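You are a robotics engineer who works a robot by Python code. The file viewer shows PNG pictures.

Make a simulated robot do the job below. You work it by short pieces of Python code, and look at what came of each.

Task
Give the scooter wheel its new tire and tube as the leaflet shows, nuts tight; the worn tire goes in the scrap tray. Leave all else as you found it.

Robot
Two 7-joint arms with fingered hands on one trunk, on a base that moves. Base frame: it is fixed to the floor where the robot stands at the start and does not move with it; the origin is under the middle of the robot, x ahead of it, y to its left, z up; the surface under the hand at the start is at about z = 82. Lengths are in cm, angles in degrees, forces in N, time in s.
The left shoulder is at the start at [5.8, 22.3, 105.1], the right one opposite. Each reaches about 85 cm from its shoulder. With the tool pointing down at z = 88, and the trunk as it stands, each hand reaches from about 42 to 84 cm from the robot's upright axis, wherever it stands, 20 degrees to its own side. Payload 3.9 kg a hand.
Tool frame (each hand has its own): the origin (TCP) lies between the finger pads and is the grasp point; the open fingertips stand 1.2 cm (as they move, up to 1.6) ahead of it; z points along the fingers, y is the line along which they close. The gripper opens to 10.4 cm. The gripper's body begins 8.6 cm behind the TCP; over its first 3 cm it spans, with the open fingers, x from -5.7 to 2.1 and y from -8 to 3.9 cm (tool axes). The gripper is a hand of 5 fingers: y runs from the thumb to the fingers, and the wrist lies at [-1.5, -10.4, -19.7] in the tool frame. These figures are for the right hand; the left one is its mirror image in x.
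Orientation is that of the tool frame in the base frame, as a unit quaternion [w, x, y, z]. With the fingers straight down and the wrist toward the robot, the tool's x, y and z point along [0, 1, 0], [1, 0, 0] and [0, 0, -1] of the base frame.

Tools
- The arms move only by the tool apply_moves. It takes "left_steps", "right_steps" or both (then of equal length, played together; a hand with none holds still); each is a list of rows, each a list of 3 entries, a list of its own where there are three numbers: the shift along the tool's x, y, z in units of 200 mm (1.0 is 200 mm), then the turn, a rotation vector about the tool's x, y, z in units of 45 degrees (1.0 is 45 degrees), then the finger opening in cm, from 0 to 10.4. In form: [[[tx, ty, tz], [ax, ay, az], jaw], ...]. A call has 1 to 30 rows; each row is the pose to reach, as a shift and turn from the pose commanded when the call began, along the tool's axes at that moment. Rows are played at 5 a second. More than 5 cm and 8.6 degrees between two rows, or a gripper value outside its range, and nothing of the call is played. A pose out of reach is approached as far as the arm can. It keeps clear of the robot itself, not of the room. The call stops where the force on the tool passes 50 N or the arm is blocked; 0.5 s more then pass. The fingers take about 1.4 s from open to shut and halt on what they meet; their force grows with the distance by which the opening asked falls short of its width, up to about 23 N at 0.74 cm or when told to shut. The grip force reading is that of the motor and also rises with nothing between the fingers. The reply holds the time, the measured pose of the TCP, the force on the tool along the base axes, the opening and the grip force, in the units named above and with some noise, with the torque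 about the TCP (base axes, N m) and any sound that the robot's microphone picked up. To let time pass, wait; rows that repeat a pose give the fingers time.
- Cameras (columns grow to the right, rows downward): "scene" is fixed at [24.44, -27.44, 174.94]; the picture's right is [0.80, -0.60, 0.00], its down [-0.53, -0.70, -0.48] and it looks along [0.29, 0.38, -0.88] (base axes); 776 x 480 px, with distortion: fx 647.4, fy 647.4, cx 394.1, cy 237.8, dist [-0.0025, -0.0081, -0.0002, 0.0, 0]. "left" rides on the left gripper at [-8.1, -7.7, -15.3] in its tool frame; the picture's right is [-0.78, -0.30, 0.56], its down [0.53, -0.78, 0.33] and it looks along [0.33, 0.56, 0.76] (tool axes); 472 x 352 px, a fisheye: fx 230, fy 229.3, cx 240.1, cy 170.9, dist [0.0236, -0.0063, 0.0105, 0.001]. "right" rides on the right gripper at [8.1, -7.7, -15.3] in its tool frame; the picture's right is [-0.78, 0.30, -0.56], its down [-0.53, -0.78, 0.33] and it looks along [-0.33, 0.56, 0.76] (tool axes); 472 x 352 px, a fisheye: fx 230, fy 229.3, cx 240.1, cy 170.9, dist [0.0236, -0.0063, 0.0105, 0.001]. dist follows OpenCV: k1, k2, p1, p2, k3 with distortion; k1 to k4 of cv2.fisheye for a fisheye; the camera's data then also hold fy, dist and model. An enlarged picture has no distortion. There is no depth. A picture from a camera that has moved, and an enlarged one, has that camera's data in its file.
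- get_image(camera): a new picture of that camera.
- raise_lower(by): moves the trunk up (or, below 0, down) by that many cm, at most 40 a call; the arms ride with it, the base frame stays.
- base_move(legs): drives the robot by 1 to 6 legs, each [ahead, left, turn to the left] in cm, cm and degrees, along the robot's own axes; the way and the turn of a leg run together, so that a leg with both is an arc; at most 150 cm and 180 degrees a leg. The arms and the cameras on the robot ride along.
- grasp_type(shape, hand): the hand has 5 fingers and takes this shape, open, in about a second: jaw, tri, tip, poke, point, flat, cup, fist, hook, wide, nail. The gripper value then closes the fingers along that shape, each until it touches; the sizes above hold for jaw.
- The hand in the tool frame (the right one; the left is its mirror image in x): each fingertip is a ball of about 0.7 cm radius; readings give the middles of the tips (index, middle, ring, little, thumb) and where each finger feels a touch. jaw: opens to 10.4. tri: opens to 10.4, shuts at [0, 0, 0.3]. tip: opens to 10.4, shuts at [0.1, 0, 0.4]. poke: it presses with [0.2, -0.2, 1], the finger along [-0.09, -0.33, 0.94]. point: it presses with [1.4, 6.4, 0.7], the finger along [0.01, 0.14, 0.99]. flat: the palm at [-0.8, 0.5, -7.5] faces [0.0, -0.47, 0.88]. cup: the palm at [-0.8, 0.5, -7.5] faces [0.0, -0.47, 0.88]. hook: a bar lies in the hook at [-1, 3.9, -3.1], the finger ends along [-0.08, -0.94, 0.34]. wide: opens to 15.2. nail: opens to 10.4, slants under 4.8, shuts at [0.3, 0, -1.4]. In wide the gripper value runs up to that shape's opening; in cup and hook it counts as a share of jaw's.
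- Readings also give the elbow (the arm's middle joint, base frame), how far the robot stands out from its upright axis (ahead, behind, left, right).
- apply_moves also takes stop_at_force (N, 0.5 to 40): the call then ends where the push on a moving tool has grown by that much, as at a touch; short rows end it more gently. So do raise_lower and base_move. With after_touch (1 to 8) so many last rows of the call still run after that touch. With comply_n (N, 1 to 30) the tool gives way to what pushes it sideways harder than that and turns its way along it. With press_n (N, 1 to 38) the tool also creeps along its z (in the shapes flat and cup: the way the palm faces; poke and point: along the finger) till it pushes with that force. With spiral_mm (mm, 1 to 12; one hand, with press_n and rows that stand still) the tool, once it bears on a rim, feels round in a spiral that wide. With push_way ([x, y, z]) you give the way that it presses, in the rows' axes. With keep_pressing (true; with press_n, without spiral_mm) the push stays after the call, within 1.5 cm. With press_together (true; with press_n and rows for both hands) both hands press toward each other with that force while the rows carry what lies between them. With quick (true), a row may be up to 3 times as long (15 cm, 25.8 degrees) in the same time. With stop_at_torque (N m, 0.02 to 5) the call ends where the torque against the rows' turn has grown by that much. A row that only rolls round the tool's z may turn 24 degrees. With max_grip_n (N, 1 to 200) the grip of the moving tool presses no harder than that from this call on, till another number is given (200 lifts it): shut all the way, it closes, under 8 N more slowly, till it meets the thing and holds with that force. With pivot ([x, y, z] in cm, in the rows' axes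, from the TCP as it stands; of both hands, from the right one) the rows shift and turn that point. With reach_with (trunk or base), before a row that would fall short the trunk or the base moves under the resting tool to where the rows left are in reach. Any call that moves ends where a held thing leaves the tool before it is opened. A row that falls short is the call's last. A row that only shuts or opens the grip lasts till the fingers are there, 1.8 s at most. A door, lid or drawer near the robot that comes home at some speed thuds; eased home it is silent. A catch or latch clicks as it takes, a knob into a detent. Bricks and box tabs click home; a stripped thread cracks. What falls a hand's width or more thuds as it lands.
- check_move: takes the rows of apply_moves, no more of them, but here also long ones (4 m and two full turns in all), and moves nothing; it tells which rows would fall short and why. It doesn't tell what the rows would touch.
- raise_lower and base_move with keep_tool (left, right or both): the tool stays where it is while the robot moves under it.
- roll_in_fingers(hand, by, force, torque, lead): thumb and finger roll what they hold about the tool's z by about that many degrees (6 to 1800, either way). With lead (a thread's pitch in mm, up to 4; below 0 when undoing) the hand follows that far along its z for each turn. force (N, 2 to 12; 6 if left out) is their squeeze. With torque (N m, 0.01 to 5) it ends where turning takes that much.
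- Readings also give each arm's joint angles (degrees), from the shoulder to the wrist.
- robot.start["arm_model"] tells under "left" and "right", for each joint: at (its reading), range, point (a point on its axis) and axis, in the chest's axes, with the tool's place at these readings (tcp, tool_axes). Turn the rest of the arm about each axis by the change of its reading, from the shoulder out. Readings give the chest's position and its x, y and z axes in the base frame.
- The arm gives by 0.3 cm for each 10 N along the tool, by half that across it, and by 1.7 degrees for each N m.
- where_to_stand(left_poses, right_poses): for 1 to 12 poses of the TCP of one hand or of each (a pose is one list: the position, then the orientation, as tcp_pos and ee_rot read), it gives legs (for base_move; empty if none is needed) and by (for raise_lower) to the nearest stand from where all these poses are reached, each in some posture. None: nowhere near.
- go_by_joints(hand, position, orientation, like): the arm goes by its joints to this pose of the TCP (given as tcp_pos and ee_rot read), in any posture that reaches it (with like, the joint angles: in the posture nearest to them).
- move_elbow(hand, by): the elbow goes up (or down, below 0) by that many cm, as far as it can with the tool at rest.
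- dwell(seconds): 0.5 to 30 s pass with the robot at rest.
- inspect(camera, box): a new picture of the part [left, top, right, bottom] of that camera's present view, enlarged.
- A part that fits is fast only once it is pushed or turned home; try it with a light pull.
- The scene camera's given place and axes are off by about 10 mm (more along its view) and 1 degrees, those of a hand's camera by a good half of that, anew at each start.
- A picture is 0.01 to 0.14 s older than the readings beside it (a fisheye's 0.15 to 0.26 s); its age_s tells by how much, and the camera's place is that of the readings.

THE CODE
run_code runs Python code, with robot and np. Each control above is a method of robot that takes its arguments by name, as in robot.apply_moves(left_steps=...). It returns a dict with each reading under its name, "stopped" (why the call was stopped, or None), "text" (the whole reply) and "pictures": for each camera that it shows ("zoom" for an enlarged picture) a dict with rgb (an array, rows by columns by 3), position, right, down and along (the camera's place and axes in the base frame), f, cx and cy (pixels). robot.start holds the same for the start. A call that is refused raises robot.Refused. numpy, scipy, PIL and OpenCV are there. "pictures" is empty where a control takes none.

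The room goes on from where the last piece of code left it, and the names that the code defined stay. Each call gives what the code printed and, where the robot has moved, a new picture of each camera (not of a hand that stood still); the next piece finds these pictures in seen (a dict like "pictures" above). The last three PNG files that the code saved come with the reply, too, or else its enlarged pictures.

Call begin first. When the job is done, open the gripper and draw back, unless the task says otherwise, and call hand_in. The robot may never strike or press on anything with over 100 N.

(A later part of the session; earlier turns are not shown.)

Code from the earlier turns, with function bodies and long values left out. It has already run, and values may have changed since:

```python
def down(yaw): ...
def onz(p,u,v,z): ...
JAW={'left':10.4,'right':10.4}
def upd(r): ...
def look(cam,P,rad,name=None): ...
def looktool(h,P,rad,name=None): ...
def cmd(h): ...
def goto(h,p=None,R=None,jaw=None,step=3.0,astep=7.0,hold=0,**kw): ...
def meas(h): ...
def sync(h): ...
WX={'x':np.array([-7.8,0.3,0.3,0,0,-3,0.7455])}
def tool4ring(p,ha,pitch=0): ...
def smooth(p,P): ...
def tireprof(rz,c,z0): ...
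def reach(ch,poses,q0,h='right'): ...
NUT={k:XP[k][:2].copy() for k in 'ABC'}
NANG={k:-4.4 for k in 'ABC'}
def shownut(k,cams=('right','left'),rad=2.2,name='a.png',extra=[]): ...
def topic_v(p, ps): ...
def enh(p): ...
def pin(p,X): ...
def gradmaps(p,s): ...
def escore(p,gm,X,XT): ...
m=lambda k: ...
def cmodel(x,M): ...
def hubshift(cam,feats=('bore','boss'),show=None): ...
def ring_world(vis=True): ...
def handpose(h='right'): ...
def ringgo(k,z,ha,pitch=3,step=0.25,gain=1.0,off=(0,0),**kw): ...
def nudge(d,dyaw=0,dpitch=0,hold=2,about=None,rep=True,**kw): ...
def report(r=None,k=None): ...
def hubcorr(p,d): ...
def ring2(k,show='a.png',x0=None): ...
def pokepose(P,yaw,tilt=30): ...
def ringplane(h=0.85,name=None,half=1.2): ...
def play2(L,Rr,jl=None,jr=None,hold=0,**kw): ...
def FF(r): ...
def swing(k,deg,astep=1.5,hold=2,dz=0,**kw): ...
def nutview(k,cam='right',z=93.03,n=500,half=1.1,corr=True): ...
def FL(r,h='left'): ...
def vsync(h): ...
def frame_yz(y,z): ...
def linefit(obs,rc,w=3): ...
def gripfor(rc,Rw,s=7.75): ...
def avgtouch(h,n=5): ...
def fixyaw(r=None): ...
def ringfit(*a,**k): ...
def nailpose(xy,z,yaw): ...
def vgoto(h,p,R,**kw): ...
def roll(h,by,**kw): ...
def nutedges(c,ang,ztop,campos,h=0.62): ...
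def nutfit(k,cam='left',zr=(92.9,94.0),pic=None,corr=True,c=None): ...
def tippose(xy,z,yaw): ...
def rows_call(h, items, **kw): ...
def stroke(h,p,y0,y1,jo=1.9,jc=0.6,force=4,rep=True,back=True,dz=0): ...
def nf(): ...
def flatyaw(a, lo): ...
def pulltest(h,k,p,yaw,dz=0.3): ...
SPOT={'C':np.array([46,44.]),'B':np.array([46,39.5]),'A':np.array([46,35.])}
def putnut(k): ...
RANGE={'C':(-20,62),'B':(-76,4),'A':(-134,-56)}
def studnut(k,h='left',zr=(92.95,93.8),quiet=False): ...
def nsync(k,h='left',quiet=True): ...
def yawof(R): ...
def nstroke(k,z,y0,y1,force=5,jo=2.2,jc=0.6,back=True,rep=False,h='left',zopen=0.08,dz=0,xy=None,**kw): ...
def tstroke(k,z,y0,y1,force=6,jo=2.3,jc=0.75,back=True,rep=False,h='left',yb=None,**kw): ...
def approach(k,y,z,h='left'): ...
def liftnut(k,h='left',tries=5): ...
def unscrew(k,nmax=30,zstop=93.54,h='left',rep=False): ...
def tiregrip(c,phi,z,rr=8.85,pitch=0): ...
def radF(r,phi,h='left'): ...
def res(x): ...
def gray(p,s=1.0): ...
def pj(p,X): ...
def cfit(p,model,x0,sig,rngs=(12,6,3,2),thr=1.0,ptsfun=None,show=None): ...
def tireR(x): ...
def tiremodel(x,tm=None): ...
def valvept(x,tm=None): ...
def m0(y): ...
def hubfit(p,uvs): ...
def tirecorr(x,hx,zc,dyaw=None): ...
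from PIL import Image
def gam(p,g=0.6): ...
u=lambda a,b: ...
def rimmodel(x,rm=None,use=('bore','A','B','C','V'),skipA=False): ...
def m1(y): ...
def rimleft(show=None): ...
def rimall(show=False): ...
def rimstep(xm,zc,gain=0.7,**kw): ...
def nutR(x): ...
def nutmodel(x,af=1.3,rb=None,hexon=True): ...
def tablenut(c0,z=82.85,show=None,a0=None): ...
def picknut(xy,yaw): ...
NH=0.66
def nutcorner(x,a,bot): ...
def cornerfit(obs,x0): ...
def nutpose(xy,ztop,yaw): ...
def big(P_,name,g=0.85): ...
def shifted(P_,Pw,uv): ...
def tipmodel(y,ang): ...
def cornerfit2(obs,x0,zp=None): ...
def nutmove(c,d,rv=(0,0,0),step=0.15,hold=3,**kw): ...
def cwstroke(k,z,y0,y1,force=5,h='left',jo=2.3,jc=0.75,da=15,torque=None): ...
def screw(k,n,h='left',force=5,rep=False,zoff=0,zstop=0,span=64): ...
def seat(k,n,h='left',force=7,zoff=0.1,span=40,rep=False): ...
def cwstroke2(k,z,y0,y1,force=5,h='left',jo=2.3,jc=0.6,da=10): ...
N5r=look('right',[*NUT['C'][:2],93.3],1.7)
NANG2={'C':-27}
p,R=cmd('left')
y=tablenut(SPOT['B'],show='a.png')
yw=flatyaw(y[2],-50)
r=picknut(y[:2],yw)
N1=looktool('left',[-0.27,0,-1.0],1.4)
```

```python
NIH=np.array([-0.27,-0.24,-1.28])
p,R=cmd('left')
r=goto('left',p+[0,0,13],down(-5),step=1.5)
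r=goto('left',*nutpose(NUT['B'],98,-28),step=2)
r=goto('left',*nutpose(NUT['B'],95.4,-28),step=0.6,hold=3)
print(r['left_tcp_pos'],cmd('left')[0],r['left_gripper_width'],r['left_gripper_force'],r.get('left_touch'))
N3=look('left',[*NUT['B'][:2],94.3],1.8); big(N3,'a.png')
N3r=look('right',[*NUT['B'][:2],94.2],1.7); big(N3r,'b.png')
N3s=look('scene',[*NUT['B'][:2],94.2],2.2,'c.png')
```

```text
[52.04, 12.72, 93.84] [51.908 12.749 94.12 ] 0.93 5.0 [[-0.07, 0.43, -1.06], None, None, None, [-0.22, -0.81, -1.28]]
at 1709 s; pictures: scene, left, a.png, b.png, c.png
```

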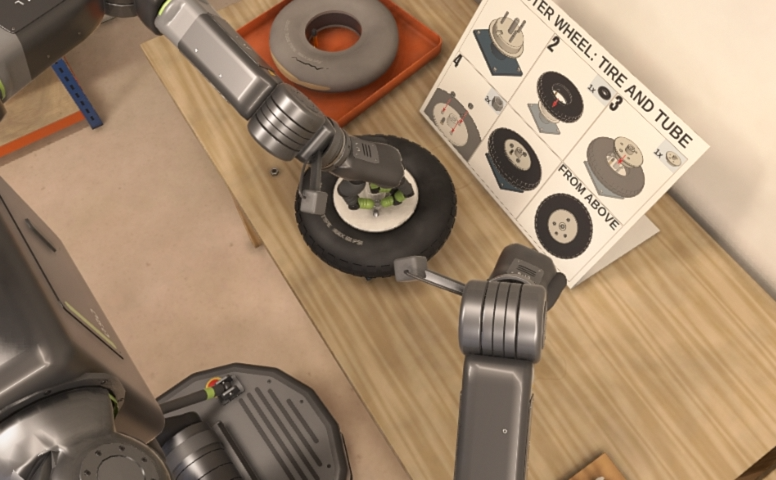

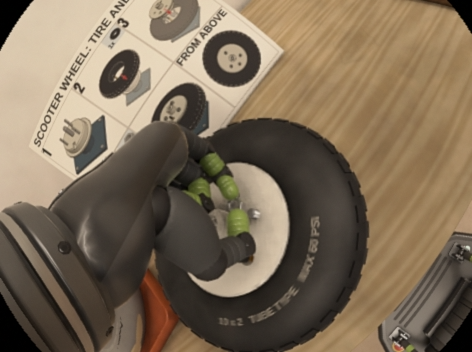

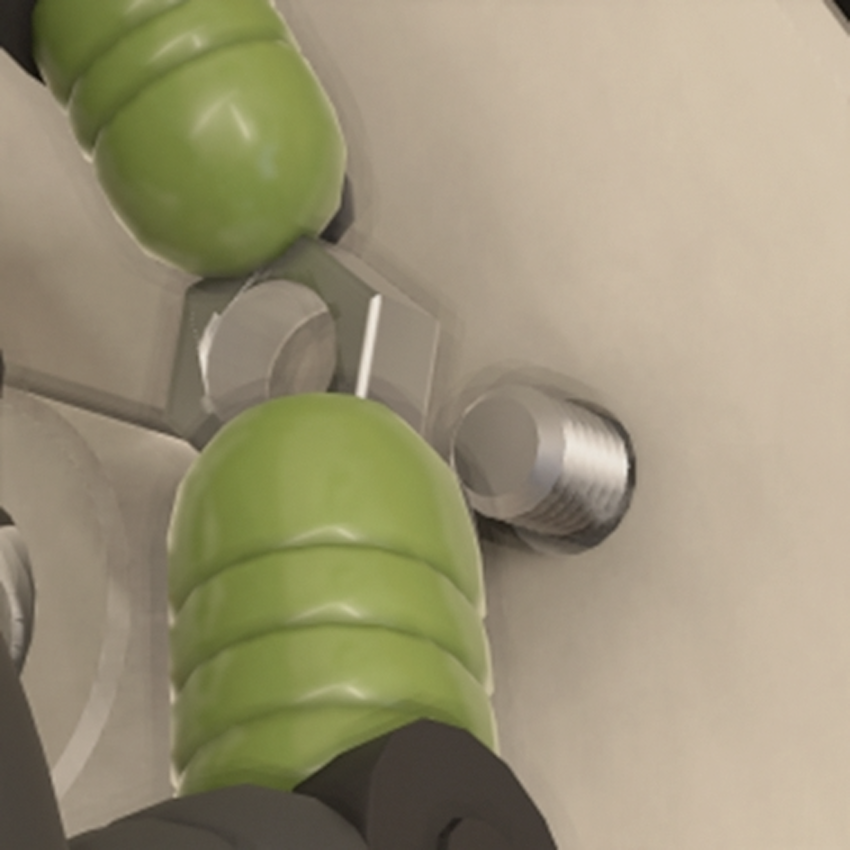

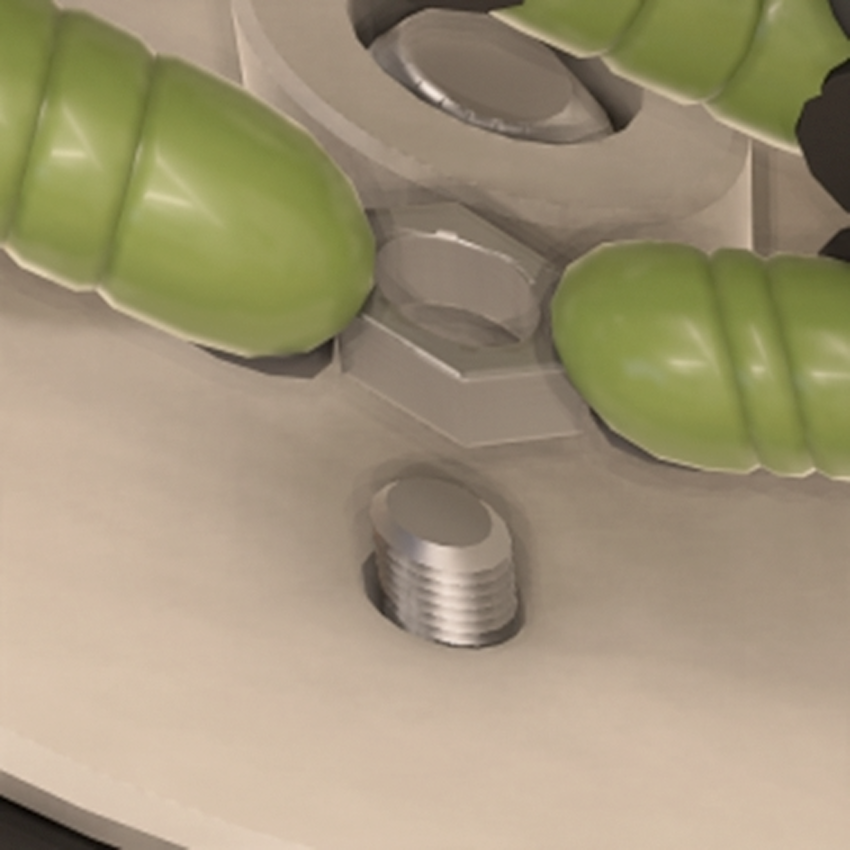

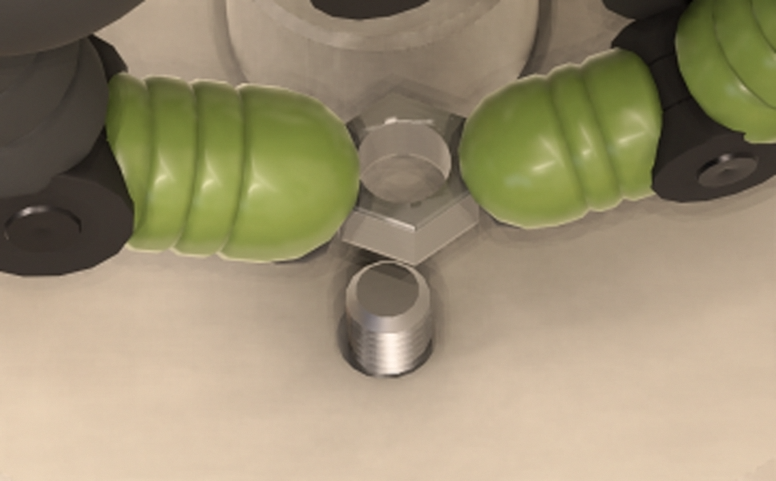

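```python
TIP=np.r_[NUT['B'][:2],93.31]
QL=shifted(N3,TIP,u(497,442)); QR=shifted(N3r,TIP,u(438,511)); QS=shifted(N3s,TIP,(387,290))
oL=(QL,[(330,0,u(309,236)),(270,0,u(378,295)),(30,0,u(187,286)),(90,0,u(166,419)),(270,1,u(440,321))])
oR=(QR,[(270,0,u(461,379)),(270,1,u(468,447)),(90,0,u(454,202)),(210,1,u(342,371)),(330,1,u(583,433))])
oS=(QS,[(270,0,(414,230)),(270,1,(416,265)),(210,1,(341,238)),(330,1,(478,222))])
x,rs=cornerfit2([oL,oR,oS],[51.6,12.6,95,0,0,-28],zp=95.15); bot=x[:3]-NH*nutR(x)[:,2]; print(x,'bottom rel',bot-TIP,rs)
d=TIP+[0,0,0.45]-bot
r=nutmove(bot,d,(-x[3]*0.8,-x[4]*0.8,0))
N4=look('left',[*NUT['B'][:2],93.8],1.8); big(N4,'a.png')
N4r=look('right',[*NUT['B'][:2],93.7],1.7); big(N4r,'b.png')
N4s=look('scene',[*NUT['B'][:2],94.2],2.2,'c.png')
```

```text
[ 51.884  12.695  95.238   3.011  -0.211 -28.597] bottom rel [0.317 0.106 1.269] [-8.2 -4.8  1.5  0.3  1.3  1.6 -0.3 -0.3  0.6  2.7 -0.6  0.6 -2.4  0.8  1.5 -0.6  1.   1.9 -1.5  0.1  1.4  1.  -0.7 -0.2 -0.2  0.4  0.1 -0.7  0.9]
[51.78, 12.8, 93.12] [0.07, -0.15, 0.09] 0.93 [[-0.07, 0.44, -1.01], None, None, None, [-0.21, -0.76, -1.33]] None
at 1711 s; pictures: scene, left, a.png, b.png, c.png
```

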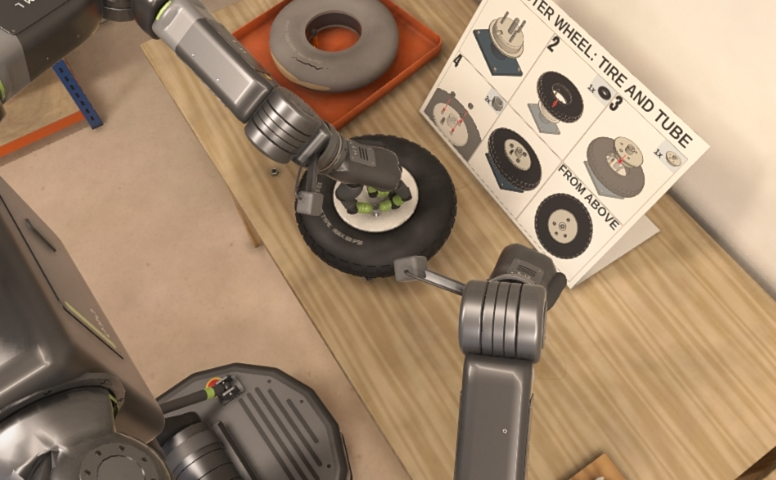

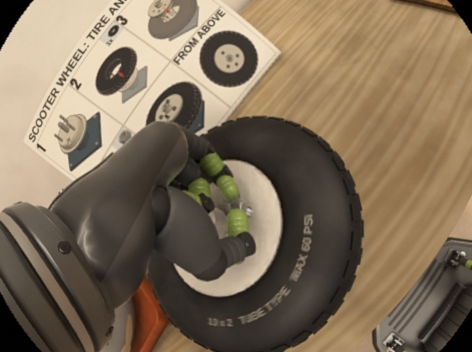

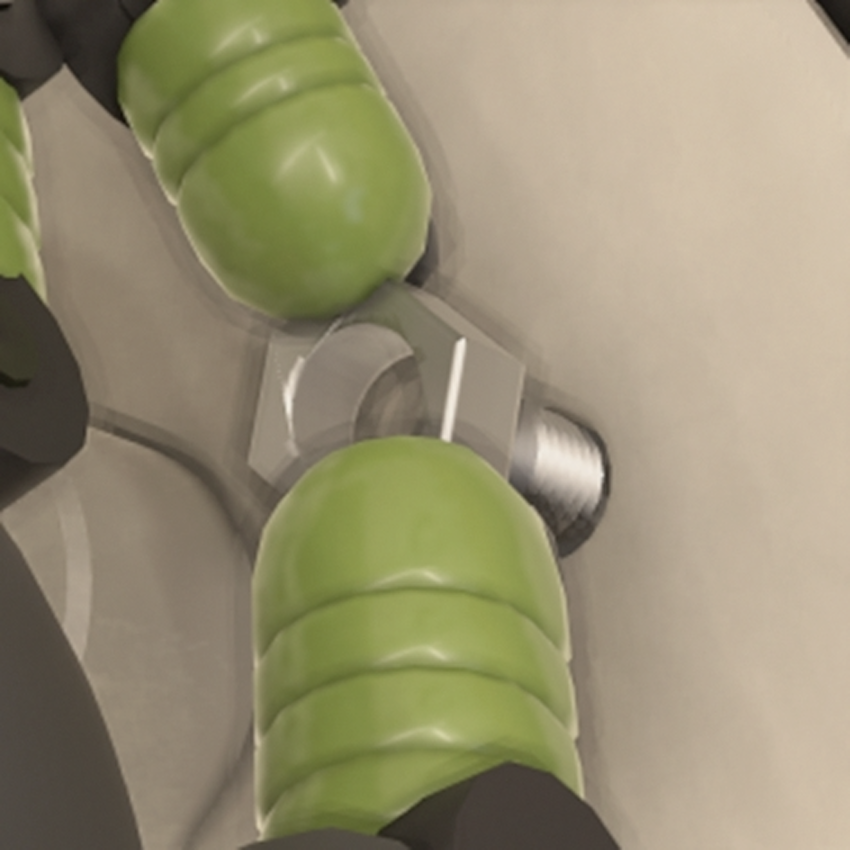

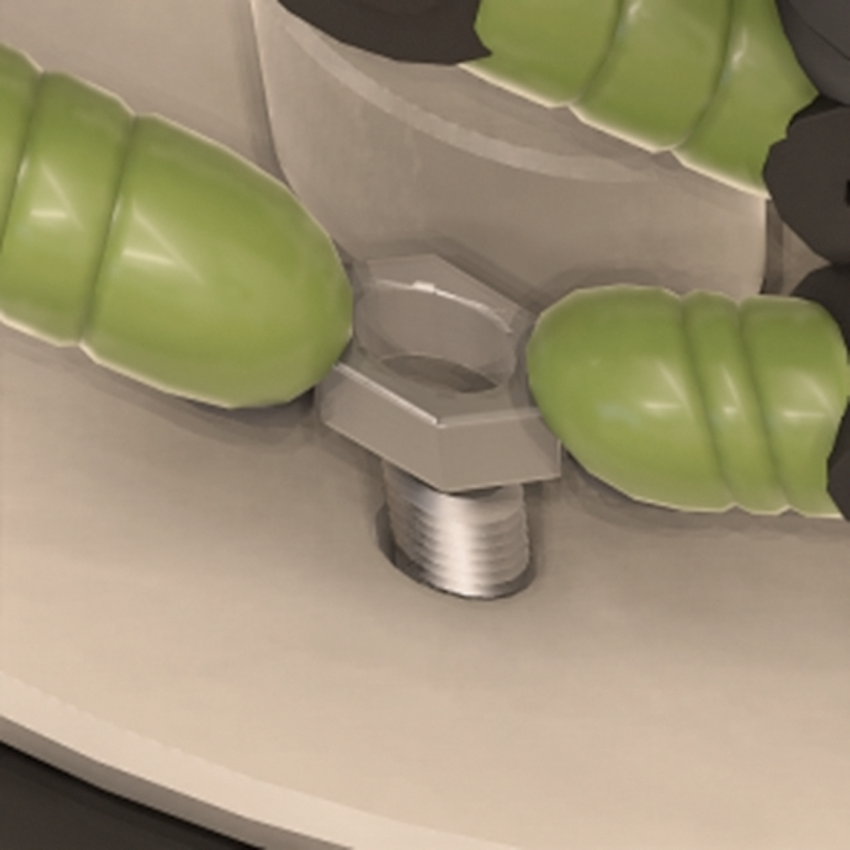

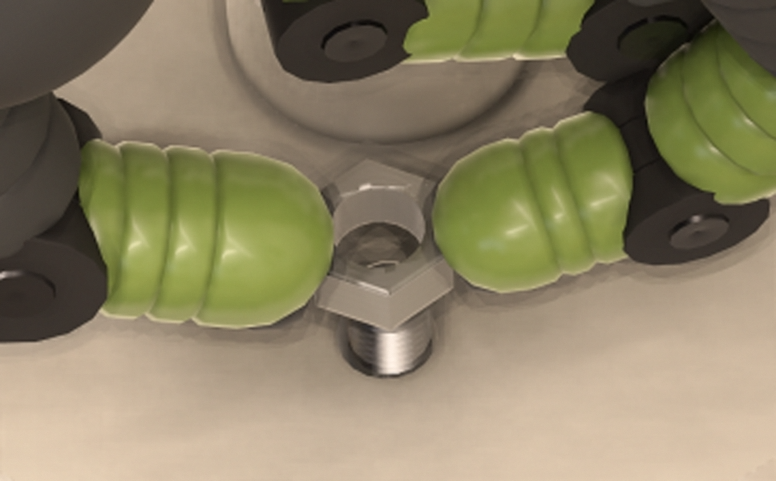

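```python
QL4=shifted(N4,onz(QL,*u(637,472),92.47),u(611,473)); QR4=shifted(N4r,onz(QR,*u(470,648),92.47),u(482,599)); QS4=shifted(N4s,TIP,(387,290))
oL=(QL4,[(270,0,u(462,338)),(30,0,u(271,327)),(90,0,u(248,460)),(270,1,u(526,367))])
oR=(QR4,[(270,0,u(439,423)),(270,1,u(445,492)),(90,0,u(429,253)),(210,1,u(320,419)),(330,1,u(561,477))])
oS=(QS4,[(270,0,(388,296)),(270,1,(390,331)),(210,1,(317,304)),(330,1,(453,288)),(90,0,(368,158))])
x,rs=cornerfit2([oL,oR,oS],[51.6,12.6,94.4,0,0,-28],zp=94.4); bot=x[:3]-NH*nutR(x)[:,2]; print(x,'bottom rel',bot-TIP,rs)
d=TIP-bot
if np.hypot(*d[:2])<0.15:
    r=nutmove(bot,np.r_[d[:2],d[2]+0.15],(-x[3]*0.5,-x[4]*0.5,0),hold=2)
    r=nutmove(bot,np.r_[0,0,-0.7],step=0.06,hold=2,stop_at_force=2.0)
    r=robot.dwell(seconds=0.6); print(r['left_mean force'])
    N5=look('left',[*NUT['B'][:2],93.4],1.8); big(N5,'a.png')
    N5r=look('right',[*NUT['B'][:2],93.3],1.7); big(N5r,'b.png')
```

```text
[ 51.577  12.662  94.444   1.417   0.652 -28.234] bottom rel [0.    0.055 0.474] [ 1.3 -1.3  1.8  2.3  1.3 -0.  -0.5 -0.  -3.2  1.5 -3.1 -0.1  1.3 -0.3  0.7  2.2 -4.8 -0.9  5.4 -2.4  3.7 -2.2  2.6 -0.7  3.  -2.4  1.9 -1.3  0.4]
[51.88, 12.69, 92.84] [0.15, -0.51, 0.35] 0.94 [[0.0, 0.48, -1.01], None, None, None, [-0.22, -0.87, -1.24]] None
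[51.75, 12.73, 92.51] [-0.5, 1.0, 0.2] 0.97 [[-0.05, 0.48, -1.01], None, None, None, [-0.12, -0.78, -0.94]] stopped in row 8 (left hand): the force on the tool changed by as much as was asked; the commanded pose now lies on the row's line, as far along as the tool got
[1.31, 1.12, 1.26]
at 1715 s; pictures: scene, left, a.png, b.png
```

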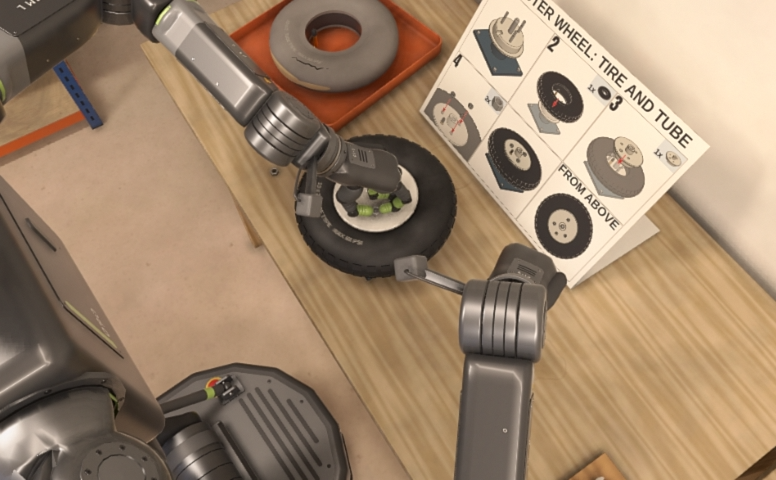

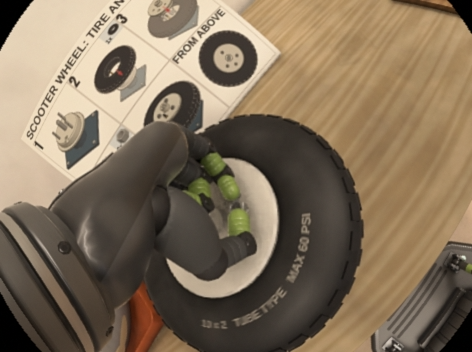

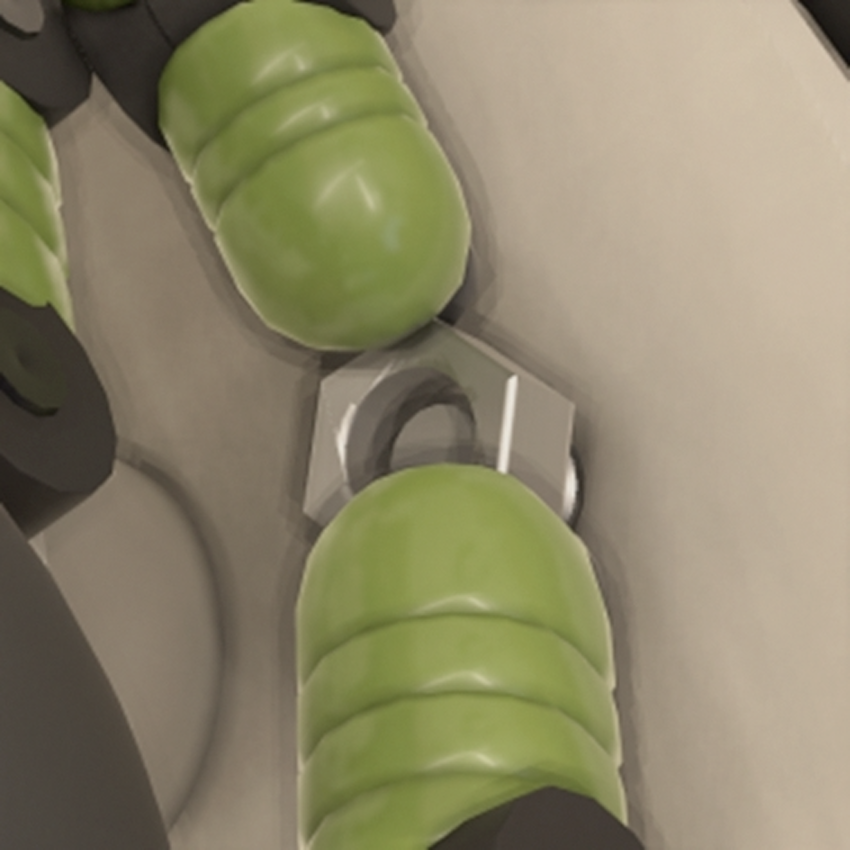

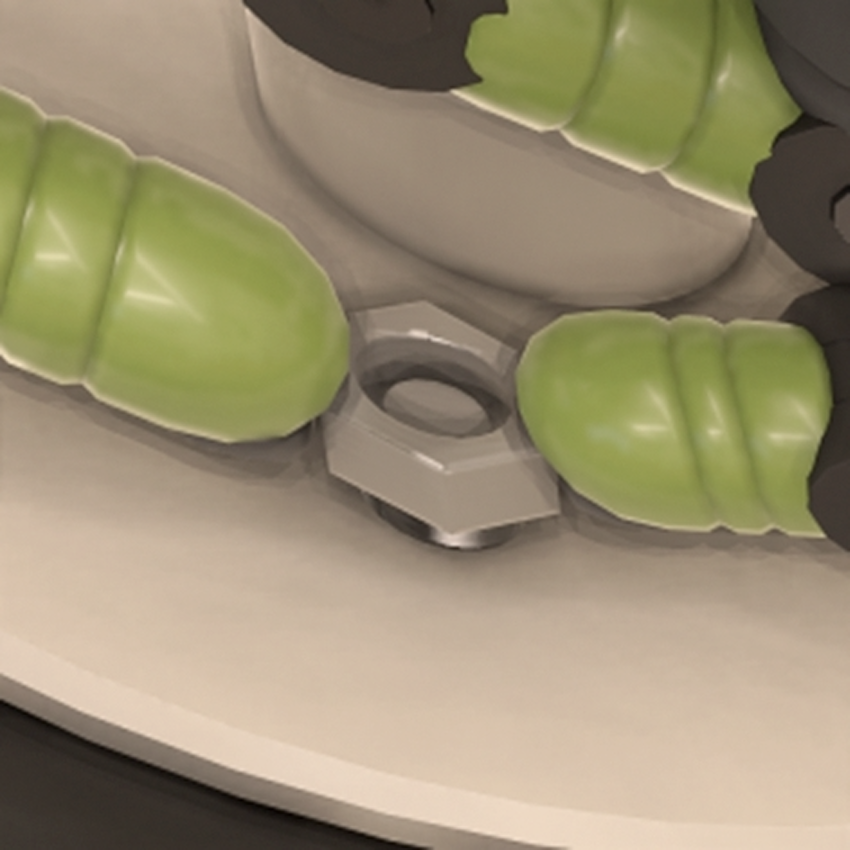

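```python
p,R=cmd('left')
r=goto('left',p+[0.04,0.04,0.05],R,jaw=2.0,hold=3)
r=goto('left',p+[0,0,4],R,step=0.8,hold=1)
r=goto('left',np.r_[NUT['B'][:2],99],down(-30))
r=robot.grasp_type(shape='tip',hand='left'); upd(r); sync('left')
r=goto('left',np.r_[NUT['B'][:2],97],down(-30),jaw=2.3,hold=2)
r=approach('B',-30,94.1)
print(nsync('B',quiet=False)[:2],RANGE)
o=screw('B',6,rep=True,zoff=0.05)
Image.fromarray(np.array(WX['nutim'])).save('a.png')
N5r=look('right',[*NUT['B'][:2],93.3],1.7); big(N5r,'b.png')
```

```text
z 94.10 yaw -29.8 w 2.36 gf 0.0 F [0.2, -0.6, 1.1] T [0.0, 0.01, 0.04] None  []
  nut B angle 6 ztop 93.47 scores 0.51 0.69 shift [0.186 0.048]
(np.float64(6.0), np.float64(93.4699999999999)) {'C': (-10, 60), 'B': (-76, 4), 'A': (-134, -56)}
B a 6 zt 93.47  -24->-76 (1.32, 4.8, [1.6, 0.4, 0.2], 0.02, [[-0.05, 0.71, 0.3], None, None, None, [0.02, -0.56, 0.34]], None, [])
B a 15 zt 93.53  -15->-76 (1.24, 5.3, [3.1, -1.1, -0.6], 0.02, [[-0.16, 0.67, 0.38], None, None, None, [0.03, -0.62, 0.16]], None, [])
B a 18 zt 93.51  -12->-76 (0.93, 4.6, [2.0, -0.1, 0.4], 0.0, [[-0.09, 0.6, 0.43], None, None, None, [0.04, -0.52, 0.28]], None, [])
B a 18 zt 93.49  -12->-76 (1.14, 5.2, [1.7, 0.8, 0.5], 0.03, [[-0.09, 0.65, 0.46], None, None, None, [-0.01, -0.59, 0.28]], None, [])
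B a 15 zt 93.47  -15->-76 (0.95, 5.0, [0.7, 0.3, 0.0], -0.02, [[-0.11, 0.77, 0.41], None, None, None, [0.01, -0.63, 0.31]], None, [])
B a 18 zt 93.47  -12->-76 (1.06, 5.0, [2.2, -0.6, -0.1], 0.03, [[-0.08, 0.79, 0.39], None, None, None, [0.02, -0.6, 0.21]], None, [])
now a 15 zt 93.43
at 1760 s; pictures: scene, left, a.png, b.png
```

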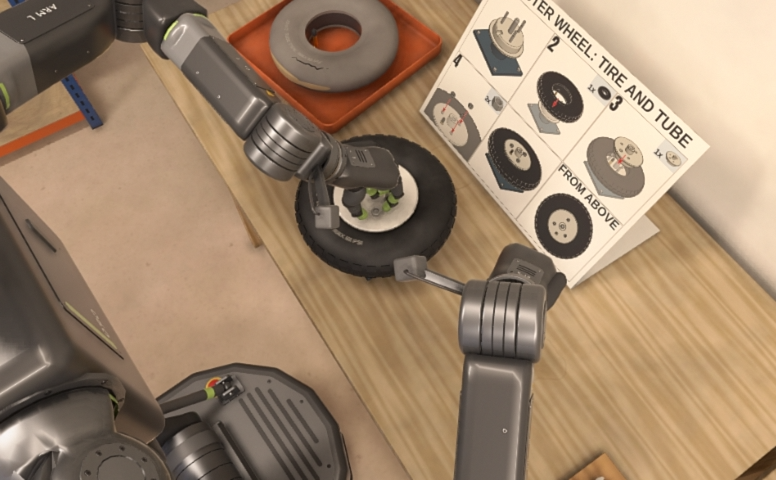

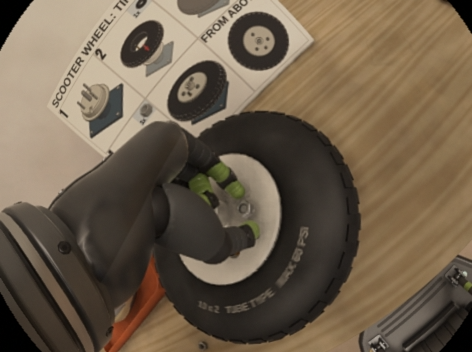

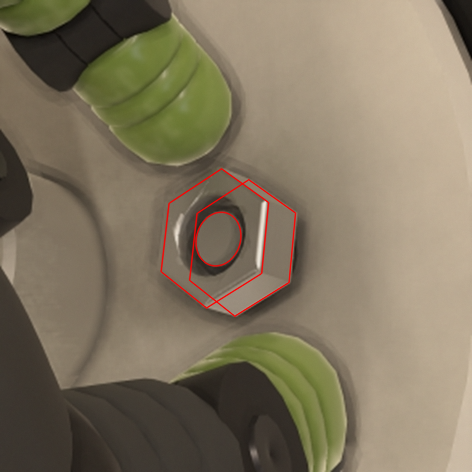

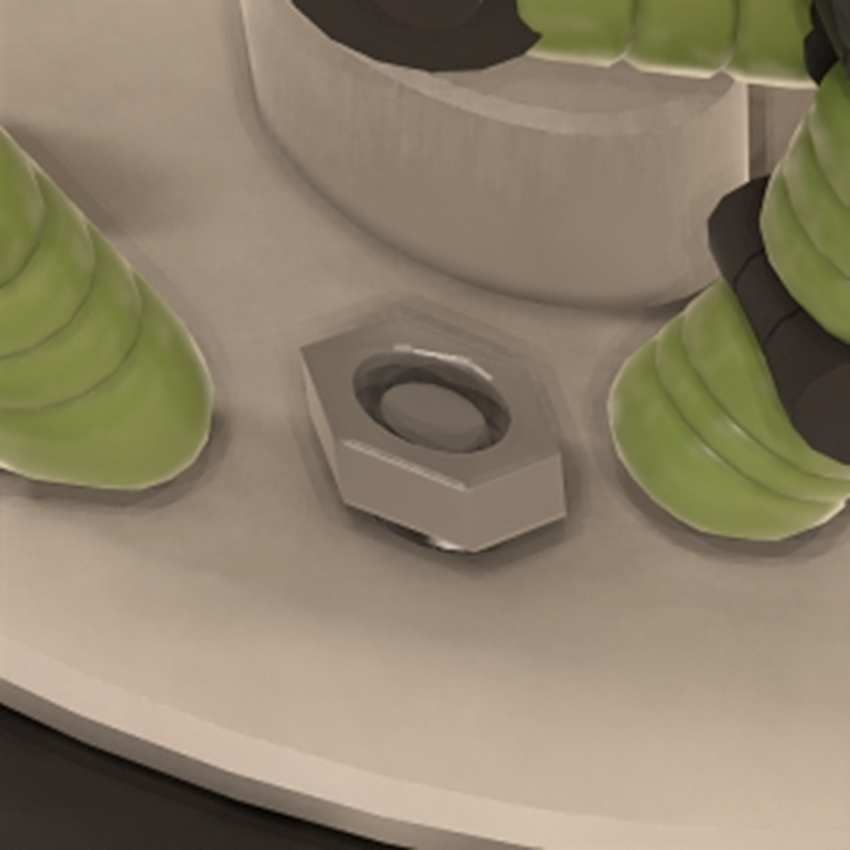

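```python
o=screw('B',18,zoff=0.06,zstop=93.165)
print(seat('B',10,force=6,zoff=0.03))
Image.fromarray(np.array(WX['nutim'])).save('a.png')
N5r=look('right',[*NUT['B'][:2],93.3],1.7); big(N5r,'b.png')
```

```text
B a 15 zt 93.43  -15->-76 (1.11, [2.2, -0.8, -0.1], 0.02, None, [])
B a 21 zt 93.41  -9->-73 (0.9, [1.9, -0.3, -0.2], 0.0, None, [])
B a 18 zt 93.39  -12->-76 (1.3, [1.6, 0.3, -0.5], -0.02, None, [])
B a 15 zt 93.41  -15->-76 (1.33, [2.0, -1.2, 0.1], 0.01, None, [])
B a 21 zt 93.37  -9->-73 (1.1, [1.8, -0.2, 1.5], 0.04, None, [])
B a 18 zt 93.37  -12->-76 (1.01, [3.8, -1.5, 1.5], 0.02, None, [])
B a 15 zt 93.33  -15->-76 (0.99, [2.7, -0.4, 1.8], 0.02, None, [])
B a 15 zt 93.29  -15->-76 (1.32, [2.0, -0.7, 0.3], 0.01, None, [])
B a 15 zt 93.29  -15->-76 (0.98, [2.6, -0.3, 2.4], 0.06, None, [])
B a 15 zt 93.31  -15->-76 (1.16, [1.8, -0.8, 2.4], -0.01, None, [])
B a 18 zt 93.25  -12->-76 (0.51, [2.8, -1.4, 2.4], 0.04, None, [])
B a 18 zt 93.23  -12->-76 (1.09, [2.4, 0.3, 2.8], 0.03, None, [])
B a 18 zt 93.23  -12->-76 (1.21, [1.9, -0.4, 4.2], 0.02, None, [])
B a 15 zt 93.21  -15->-76 (1.1, [0.1, -0.7, 3.4], 0.04, None, [])
B a 18 zt 93.17  -12->-76 (1.21, [1.7, -0.6, 4.0], 0.02, None, [])
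B a 24 zt 93.19  -6->-70 (1.31, [2.6, -0.9, 3.4], 0.02, None, [])
now a 27 zt 93.15
B -3->-43 nut turned 33 (a -6) zt 93.17 (1.07, [0.8, -0.8, 4.3], 0.04, None, [])
B -36->-76 nut turned 27 (a 27) zt 93.17 (1.06, [3.1, -0.5, 7.6], 0.02, None, [])
B -3->-43 nut turned 30 (a -3) zt 93.15 (1.25, [0.3, 0.4, 6.0], 0.01, None, [])
B -33->-73 nut turned 33 (a 24) zt 93.13 (0.97, [-0.8, 0.6, 6.9], 0.03, None, [])
B -6->-46 nut turned 15 (a 9) zt 93.15 (1.67, [3.3, 1.8, 4.8], 0.03, None, [])
B -21->-61 nut turned 6 (a 3) zt 93.15 (1.38, [1.0, -1.3, 6.5], 0.02, None, [])
B -27->-67 nut turned 0 (a 3) zt 93.13 (1.03, [5.9, -0.1, 8.5], 0.05, None, [])
(np.float64(3.0), np.float64(93.12999999999997))
at 1899 s; pictures: scene, left, a.png, b.png
```

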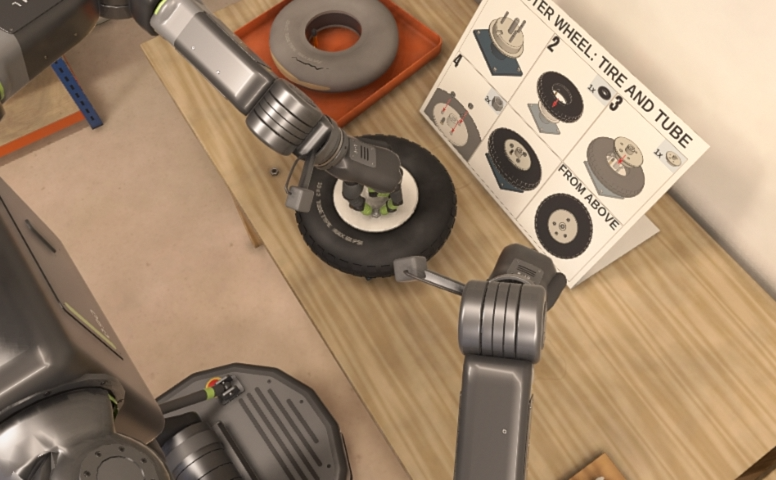

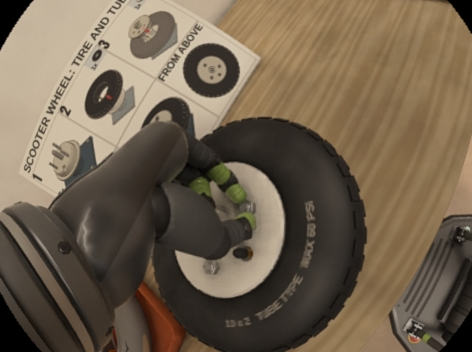

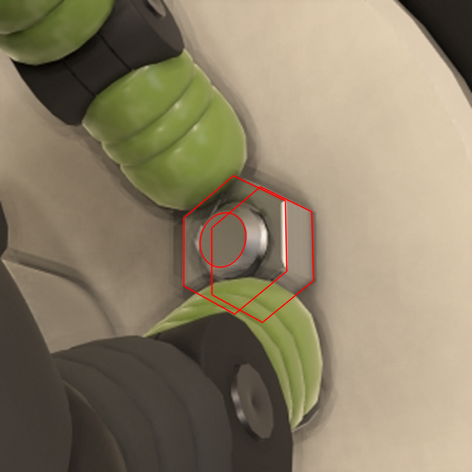

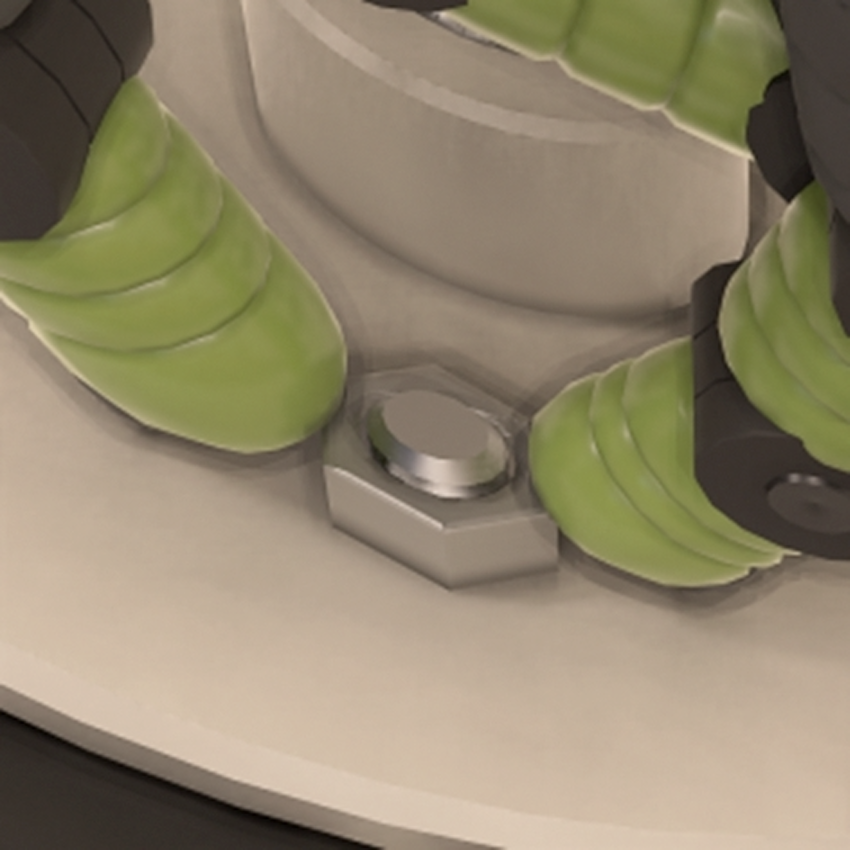

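```python
NANG2['B']=3
r=robot.dwell(seconds=0.5); print(r['left_gripper_width'],r['left_gripper_force'],r['left_mean force'],r.get('left_touch'),r['left_fingertips'],JAW,r['left_tcp_pos'])
p,R=cmd('left')
r=goto('left',p+[0,0,0.5],R,jaw=2.3,hold=3); print(r['left_gripper_width'],r['left_mean force'])
r=goto('left',p+[0,0,5],R,step=1)
r=goto('left',np.array([46,36,98.]),down(-10),step=2.5)
r=robot.grasp_type(shape='nail',hand='left'); upd(r); sync('left')
r=goto('left',*nailpose(SPOT['A'],85.2,-5),jaw=2.3,step=1.5,hold=3)
y=tablenut(SPOT['A'],show='a.png')
yw=flatyaw(y[2],-45); print(yw)
```

```text
1.95 0.7 [0.22, 0.02, 5.74] [[-0.31, 1.4, 1.12], None, None, None, [-0.27, -1.46, 1.12]] [[-0.09, 1.35, 0.33], [0.8, -0.34, -4.94], [2.49, -0.71, -5.86], [3.51, -0.74, -6.4], [-0.01, -1.44, 0.19]] {'left': 2.3, 'right': 3} [51.54, 12.93, 93.58]
2.45 [-0.27, 0.09, 0.91]
table nut [45.927 34.999 28.336] e 0.26 56
-1.6644150764791164
at 1909 s; pictures: scene, left, a.png
```

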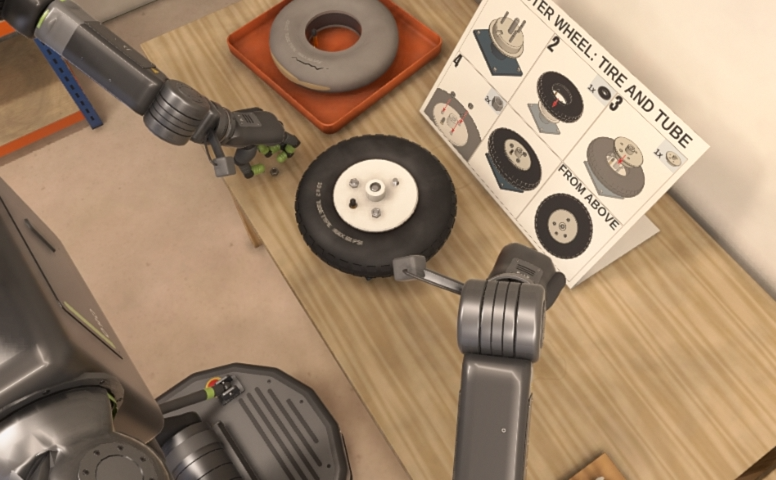

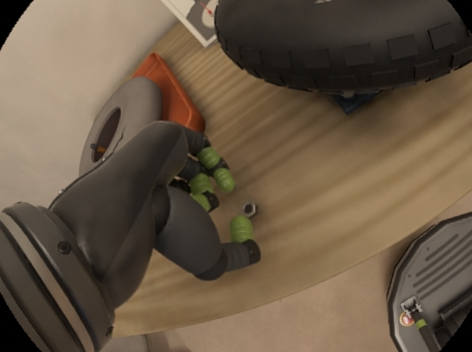

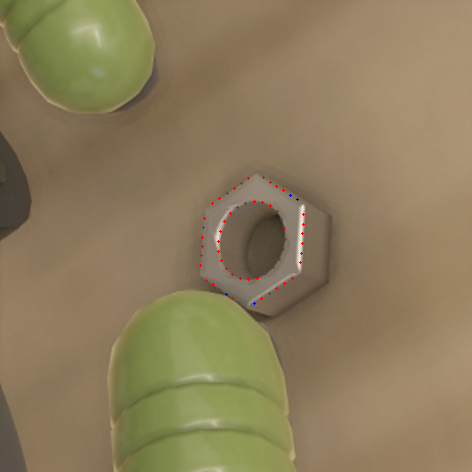

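```python
r=picknut(y[:2],yw)
assert 0.7<r['left_gripper_width']<1.3
p,R=cmd('left')
r=goto('left',p+[0,0,14],down(-5),step=1.5)
r=goto('left',*nutpose(NUT['A'],99,-90),step=2,astep=6)
r=goto('left',*nutpose(NUT['A'],95.4,-90),step=0.6,hold=3)
print(r['left_tcp_pos'],cmd('left')[0],r['left_gripper_width'],r['left_gripper_force'],r.get('left_touch'))
N3=look('left',[*NUT['A'][:2],94.3],1.8); big(N3,'a.png')
N3r=look('right',[*NUT['A'][:2],94.2],1.7); big(N3r,'b.png')
N3s=look('scene',[*NUT['A'][:2],94.2],2.2,'c.png')
```

```text
table nut [45.85  34.944 28.586] e 0.23 59
cmd-meas [ 0.307  0.104 -0.067]
pressed [45.91, 35.38, 81.28] [0.16, 0.19, 0.71] [[-0.61, 1.59, -0.68], None, None, None, [-0.3, -1.98, -0.7]]
shut [45.9, 35.34, 81.27] [0.81, -0.08, 2.92] 1.14 [[-0.44, 0.96, -0.99], None, None, None, [-0.22, -0.66, -1.32]] [[-0.37, 1.02, -1.52], [0.9, -0.48, -5.05], [2.49, -0.68, -5.81], [3.53, -0.83, -6.39], [-0.3, -1.38, -1.61]]
lifted [45.74, 35.21, 83.52] 0.85 5.4 [[-0.25, 0.65, -0.96], None, None, None, [-0.17, -0.72, -1.19]] [[-0.43, 1.12, -1.3], [0.83, -0.3, -5.73], [2.52, -0.5, -6.41], [3.67, -0.6, -6.98], [-0.23, -1.31, -1.49]]
[57.59, 15.21, 93.96] [57.489 15.087 94.12 ] 0.66 5.0 [[-0.01, 0.38, -0.86], None, None, None, [-0.06, -0.89, -0.74]]
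at 1924 s; pictures: scene, left, a.png, b.png, c.png
```

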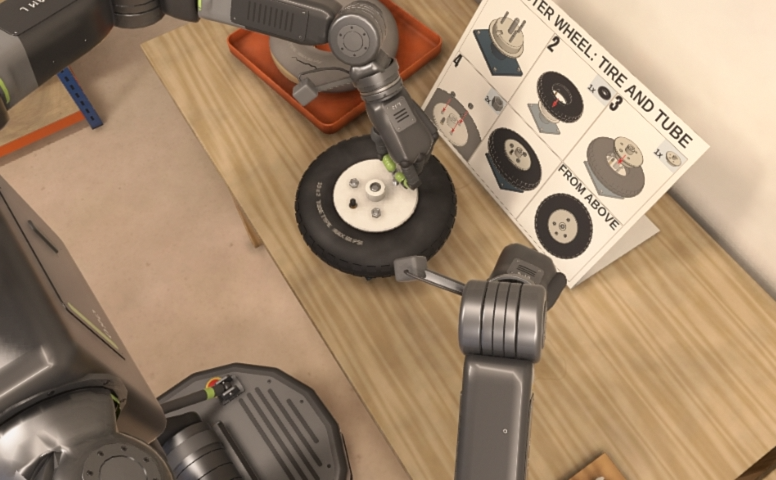

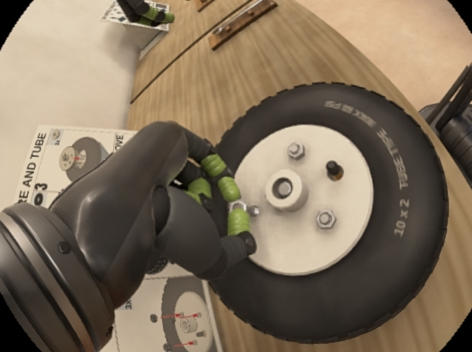

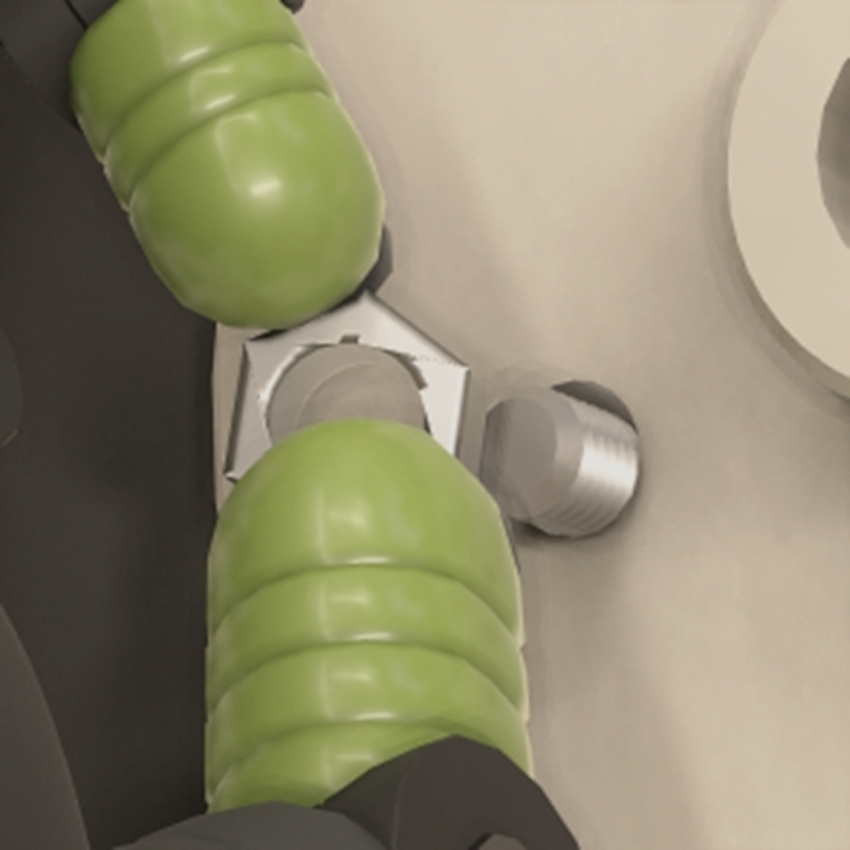

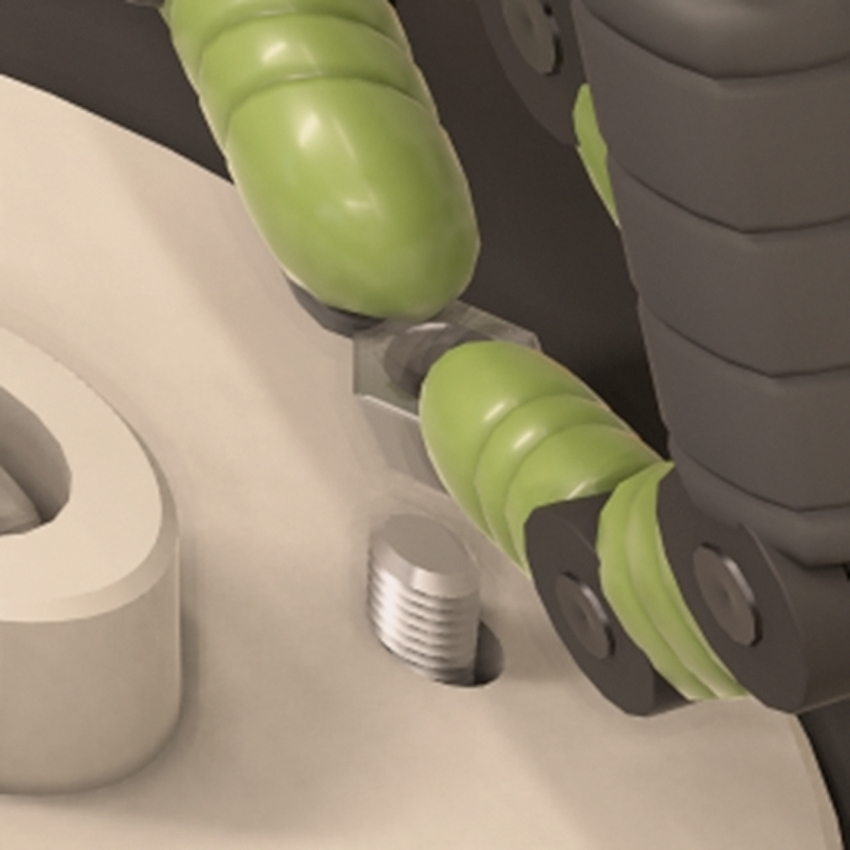

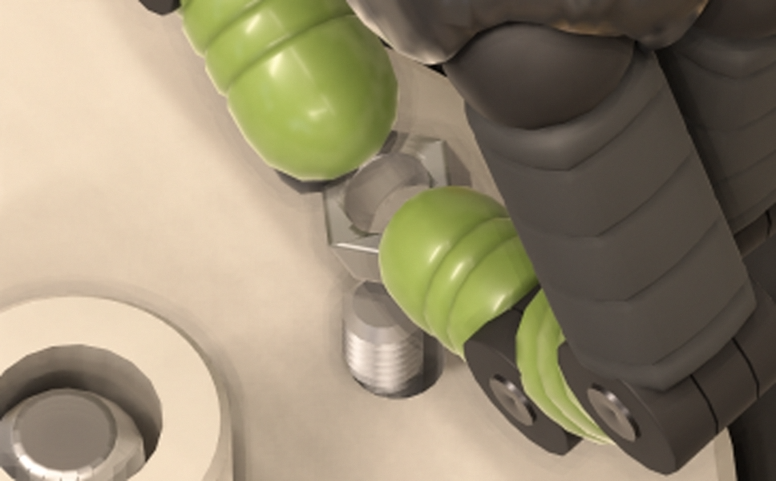

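```python
TIP=np.r_[NUT['A'][:2],93.31]
QL=shifted(N3,TIP,u(516,445)); QR=shifted(N3r,TIP,u(421,543)); QS=shifted(N3s,TIP,(379,305))
oL=(QL,[(330,0,u(364,289)),(270,0,u(469,368)),(30,0,u(245,343)),(90,0,u(224,474))])
oR=(QR,[(270,0,u(356,394)),(210,0,u(354,337)),(90,0,u(534,333))])
oS=(QS,[(270,0,(329,243)),(210,0,(324,192)),(90,0,(441,139)),(270,1,(355,279))])
x,rs=cornerfit2([oL,oR,oS],[57.2,15.3,95,0,-20,-90],zp=95.0); bot=x[:3]-NH*nutR(x)[:,2]; print(x,'bottom rel',bot-TIP,rs)
r=robot.dwell(seconds=0.5); print(r['left_gripper_width'],r['left_touch'],r['left_fingertips'])
```

```text
[ 57.398  15.445  94.92  -18.84  -18.965 -91.759] bottom rel [ 0.389 -0.091  1.02 ] [-1.3  0.4 -0.8  0.7 -2.1  0.4  0.1  2.  -4.   0.3  2.4 -3.1 -2.5  0.7 -0.1  4.1 -0.9 -4.6  2.2  1.9  4.7  5.5 -0.8]
0.66 [[0.04, 0.35, -0.82], None, None, None, [-0.11, -0.89, -0.73]] [[-0.36, 0.82, -1.37], [0.83, -0.3, -5.73], [2.52, -0.5, -6.41], [3.67, -0.6, -6.98], [-0.3, -1.26, -1.43]]
at 1924 s; pictures: scene
```

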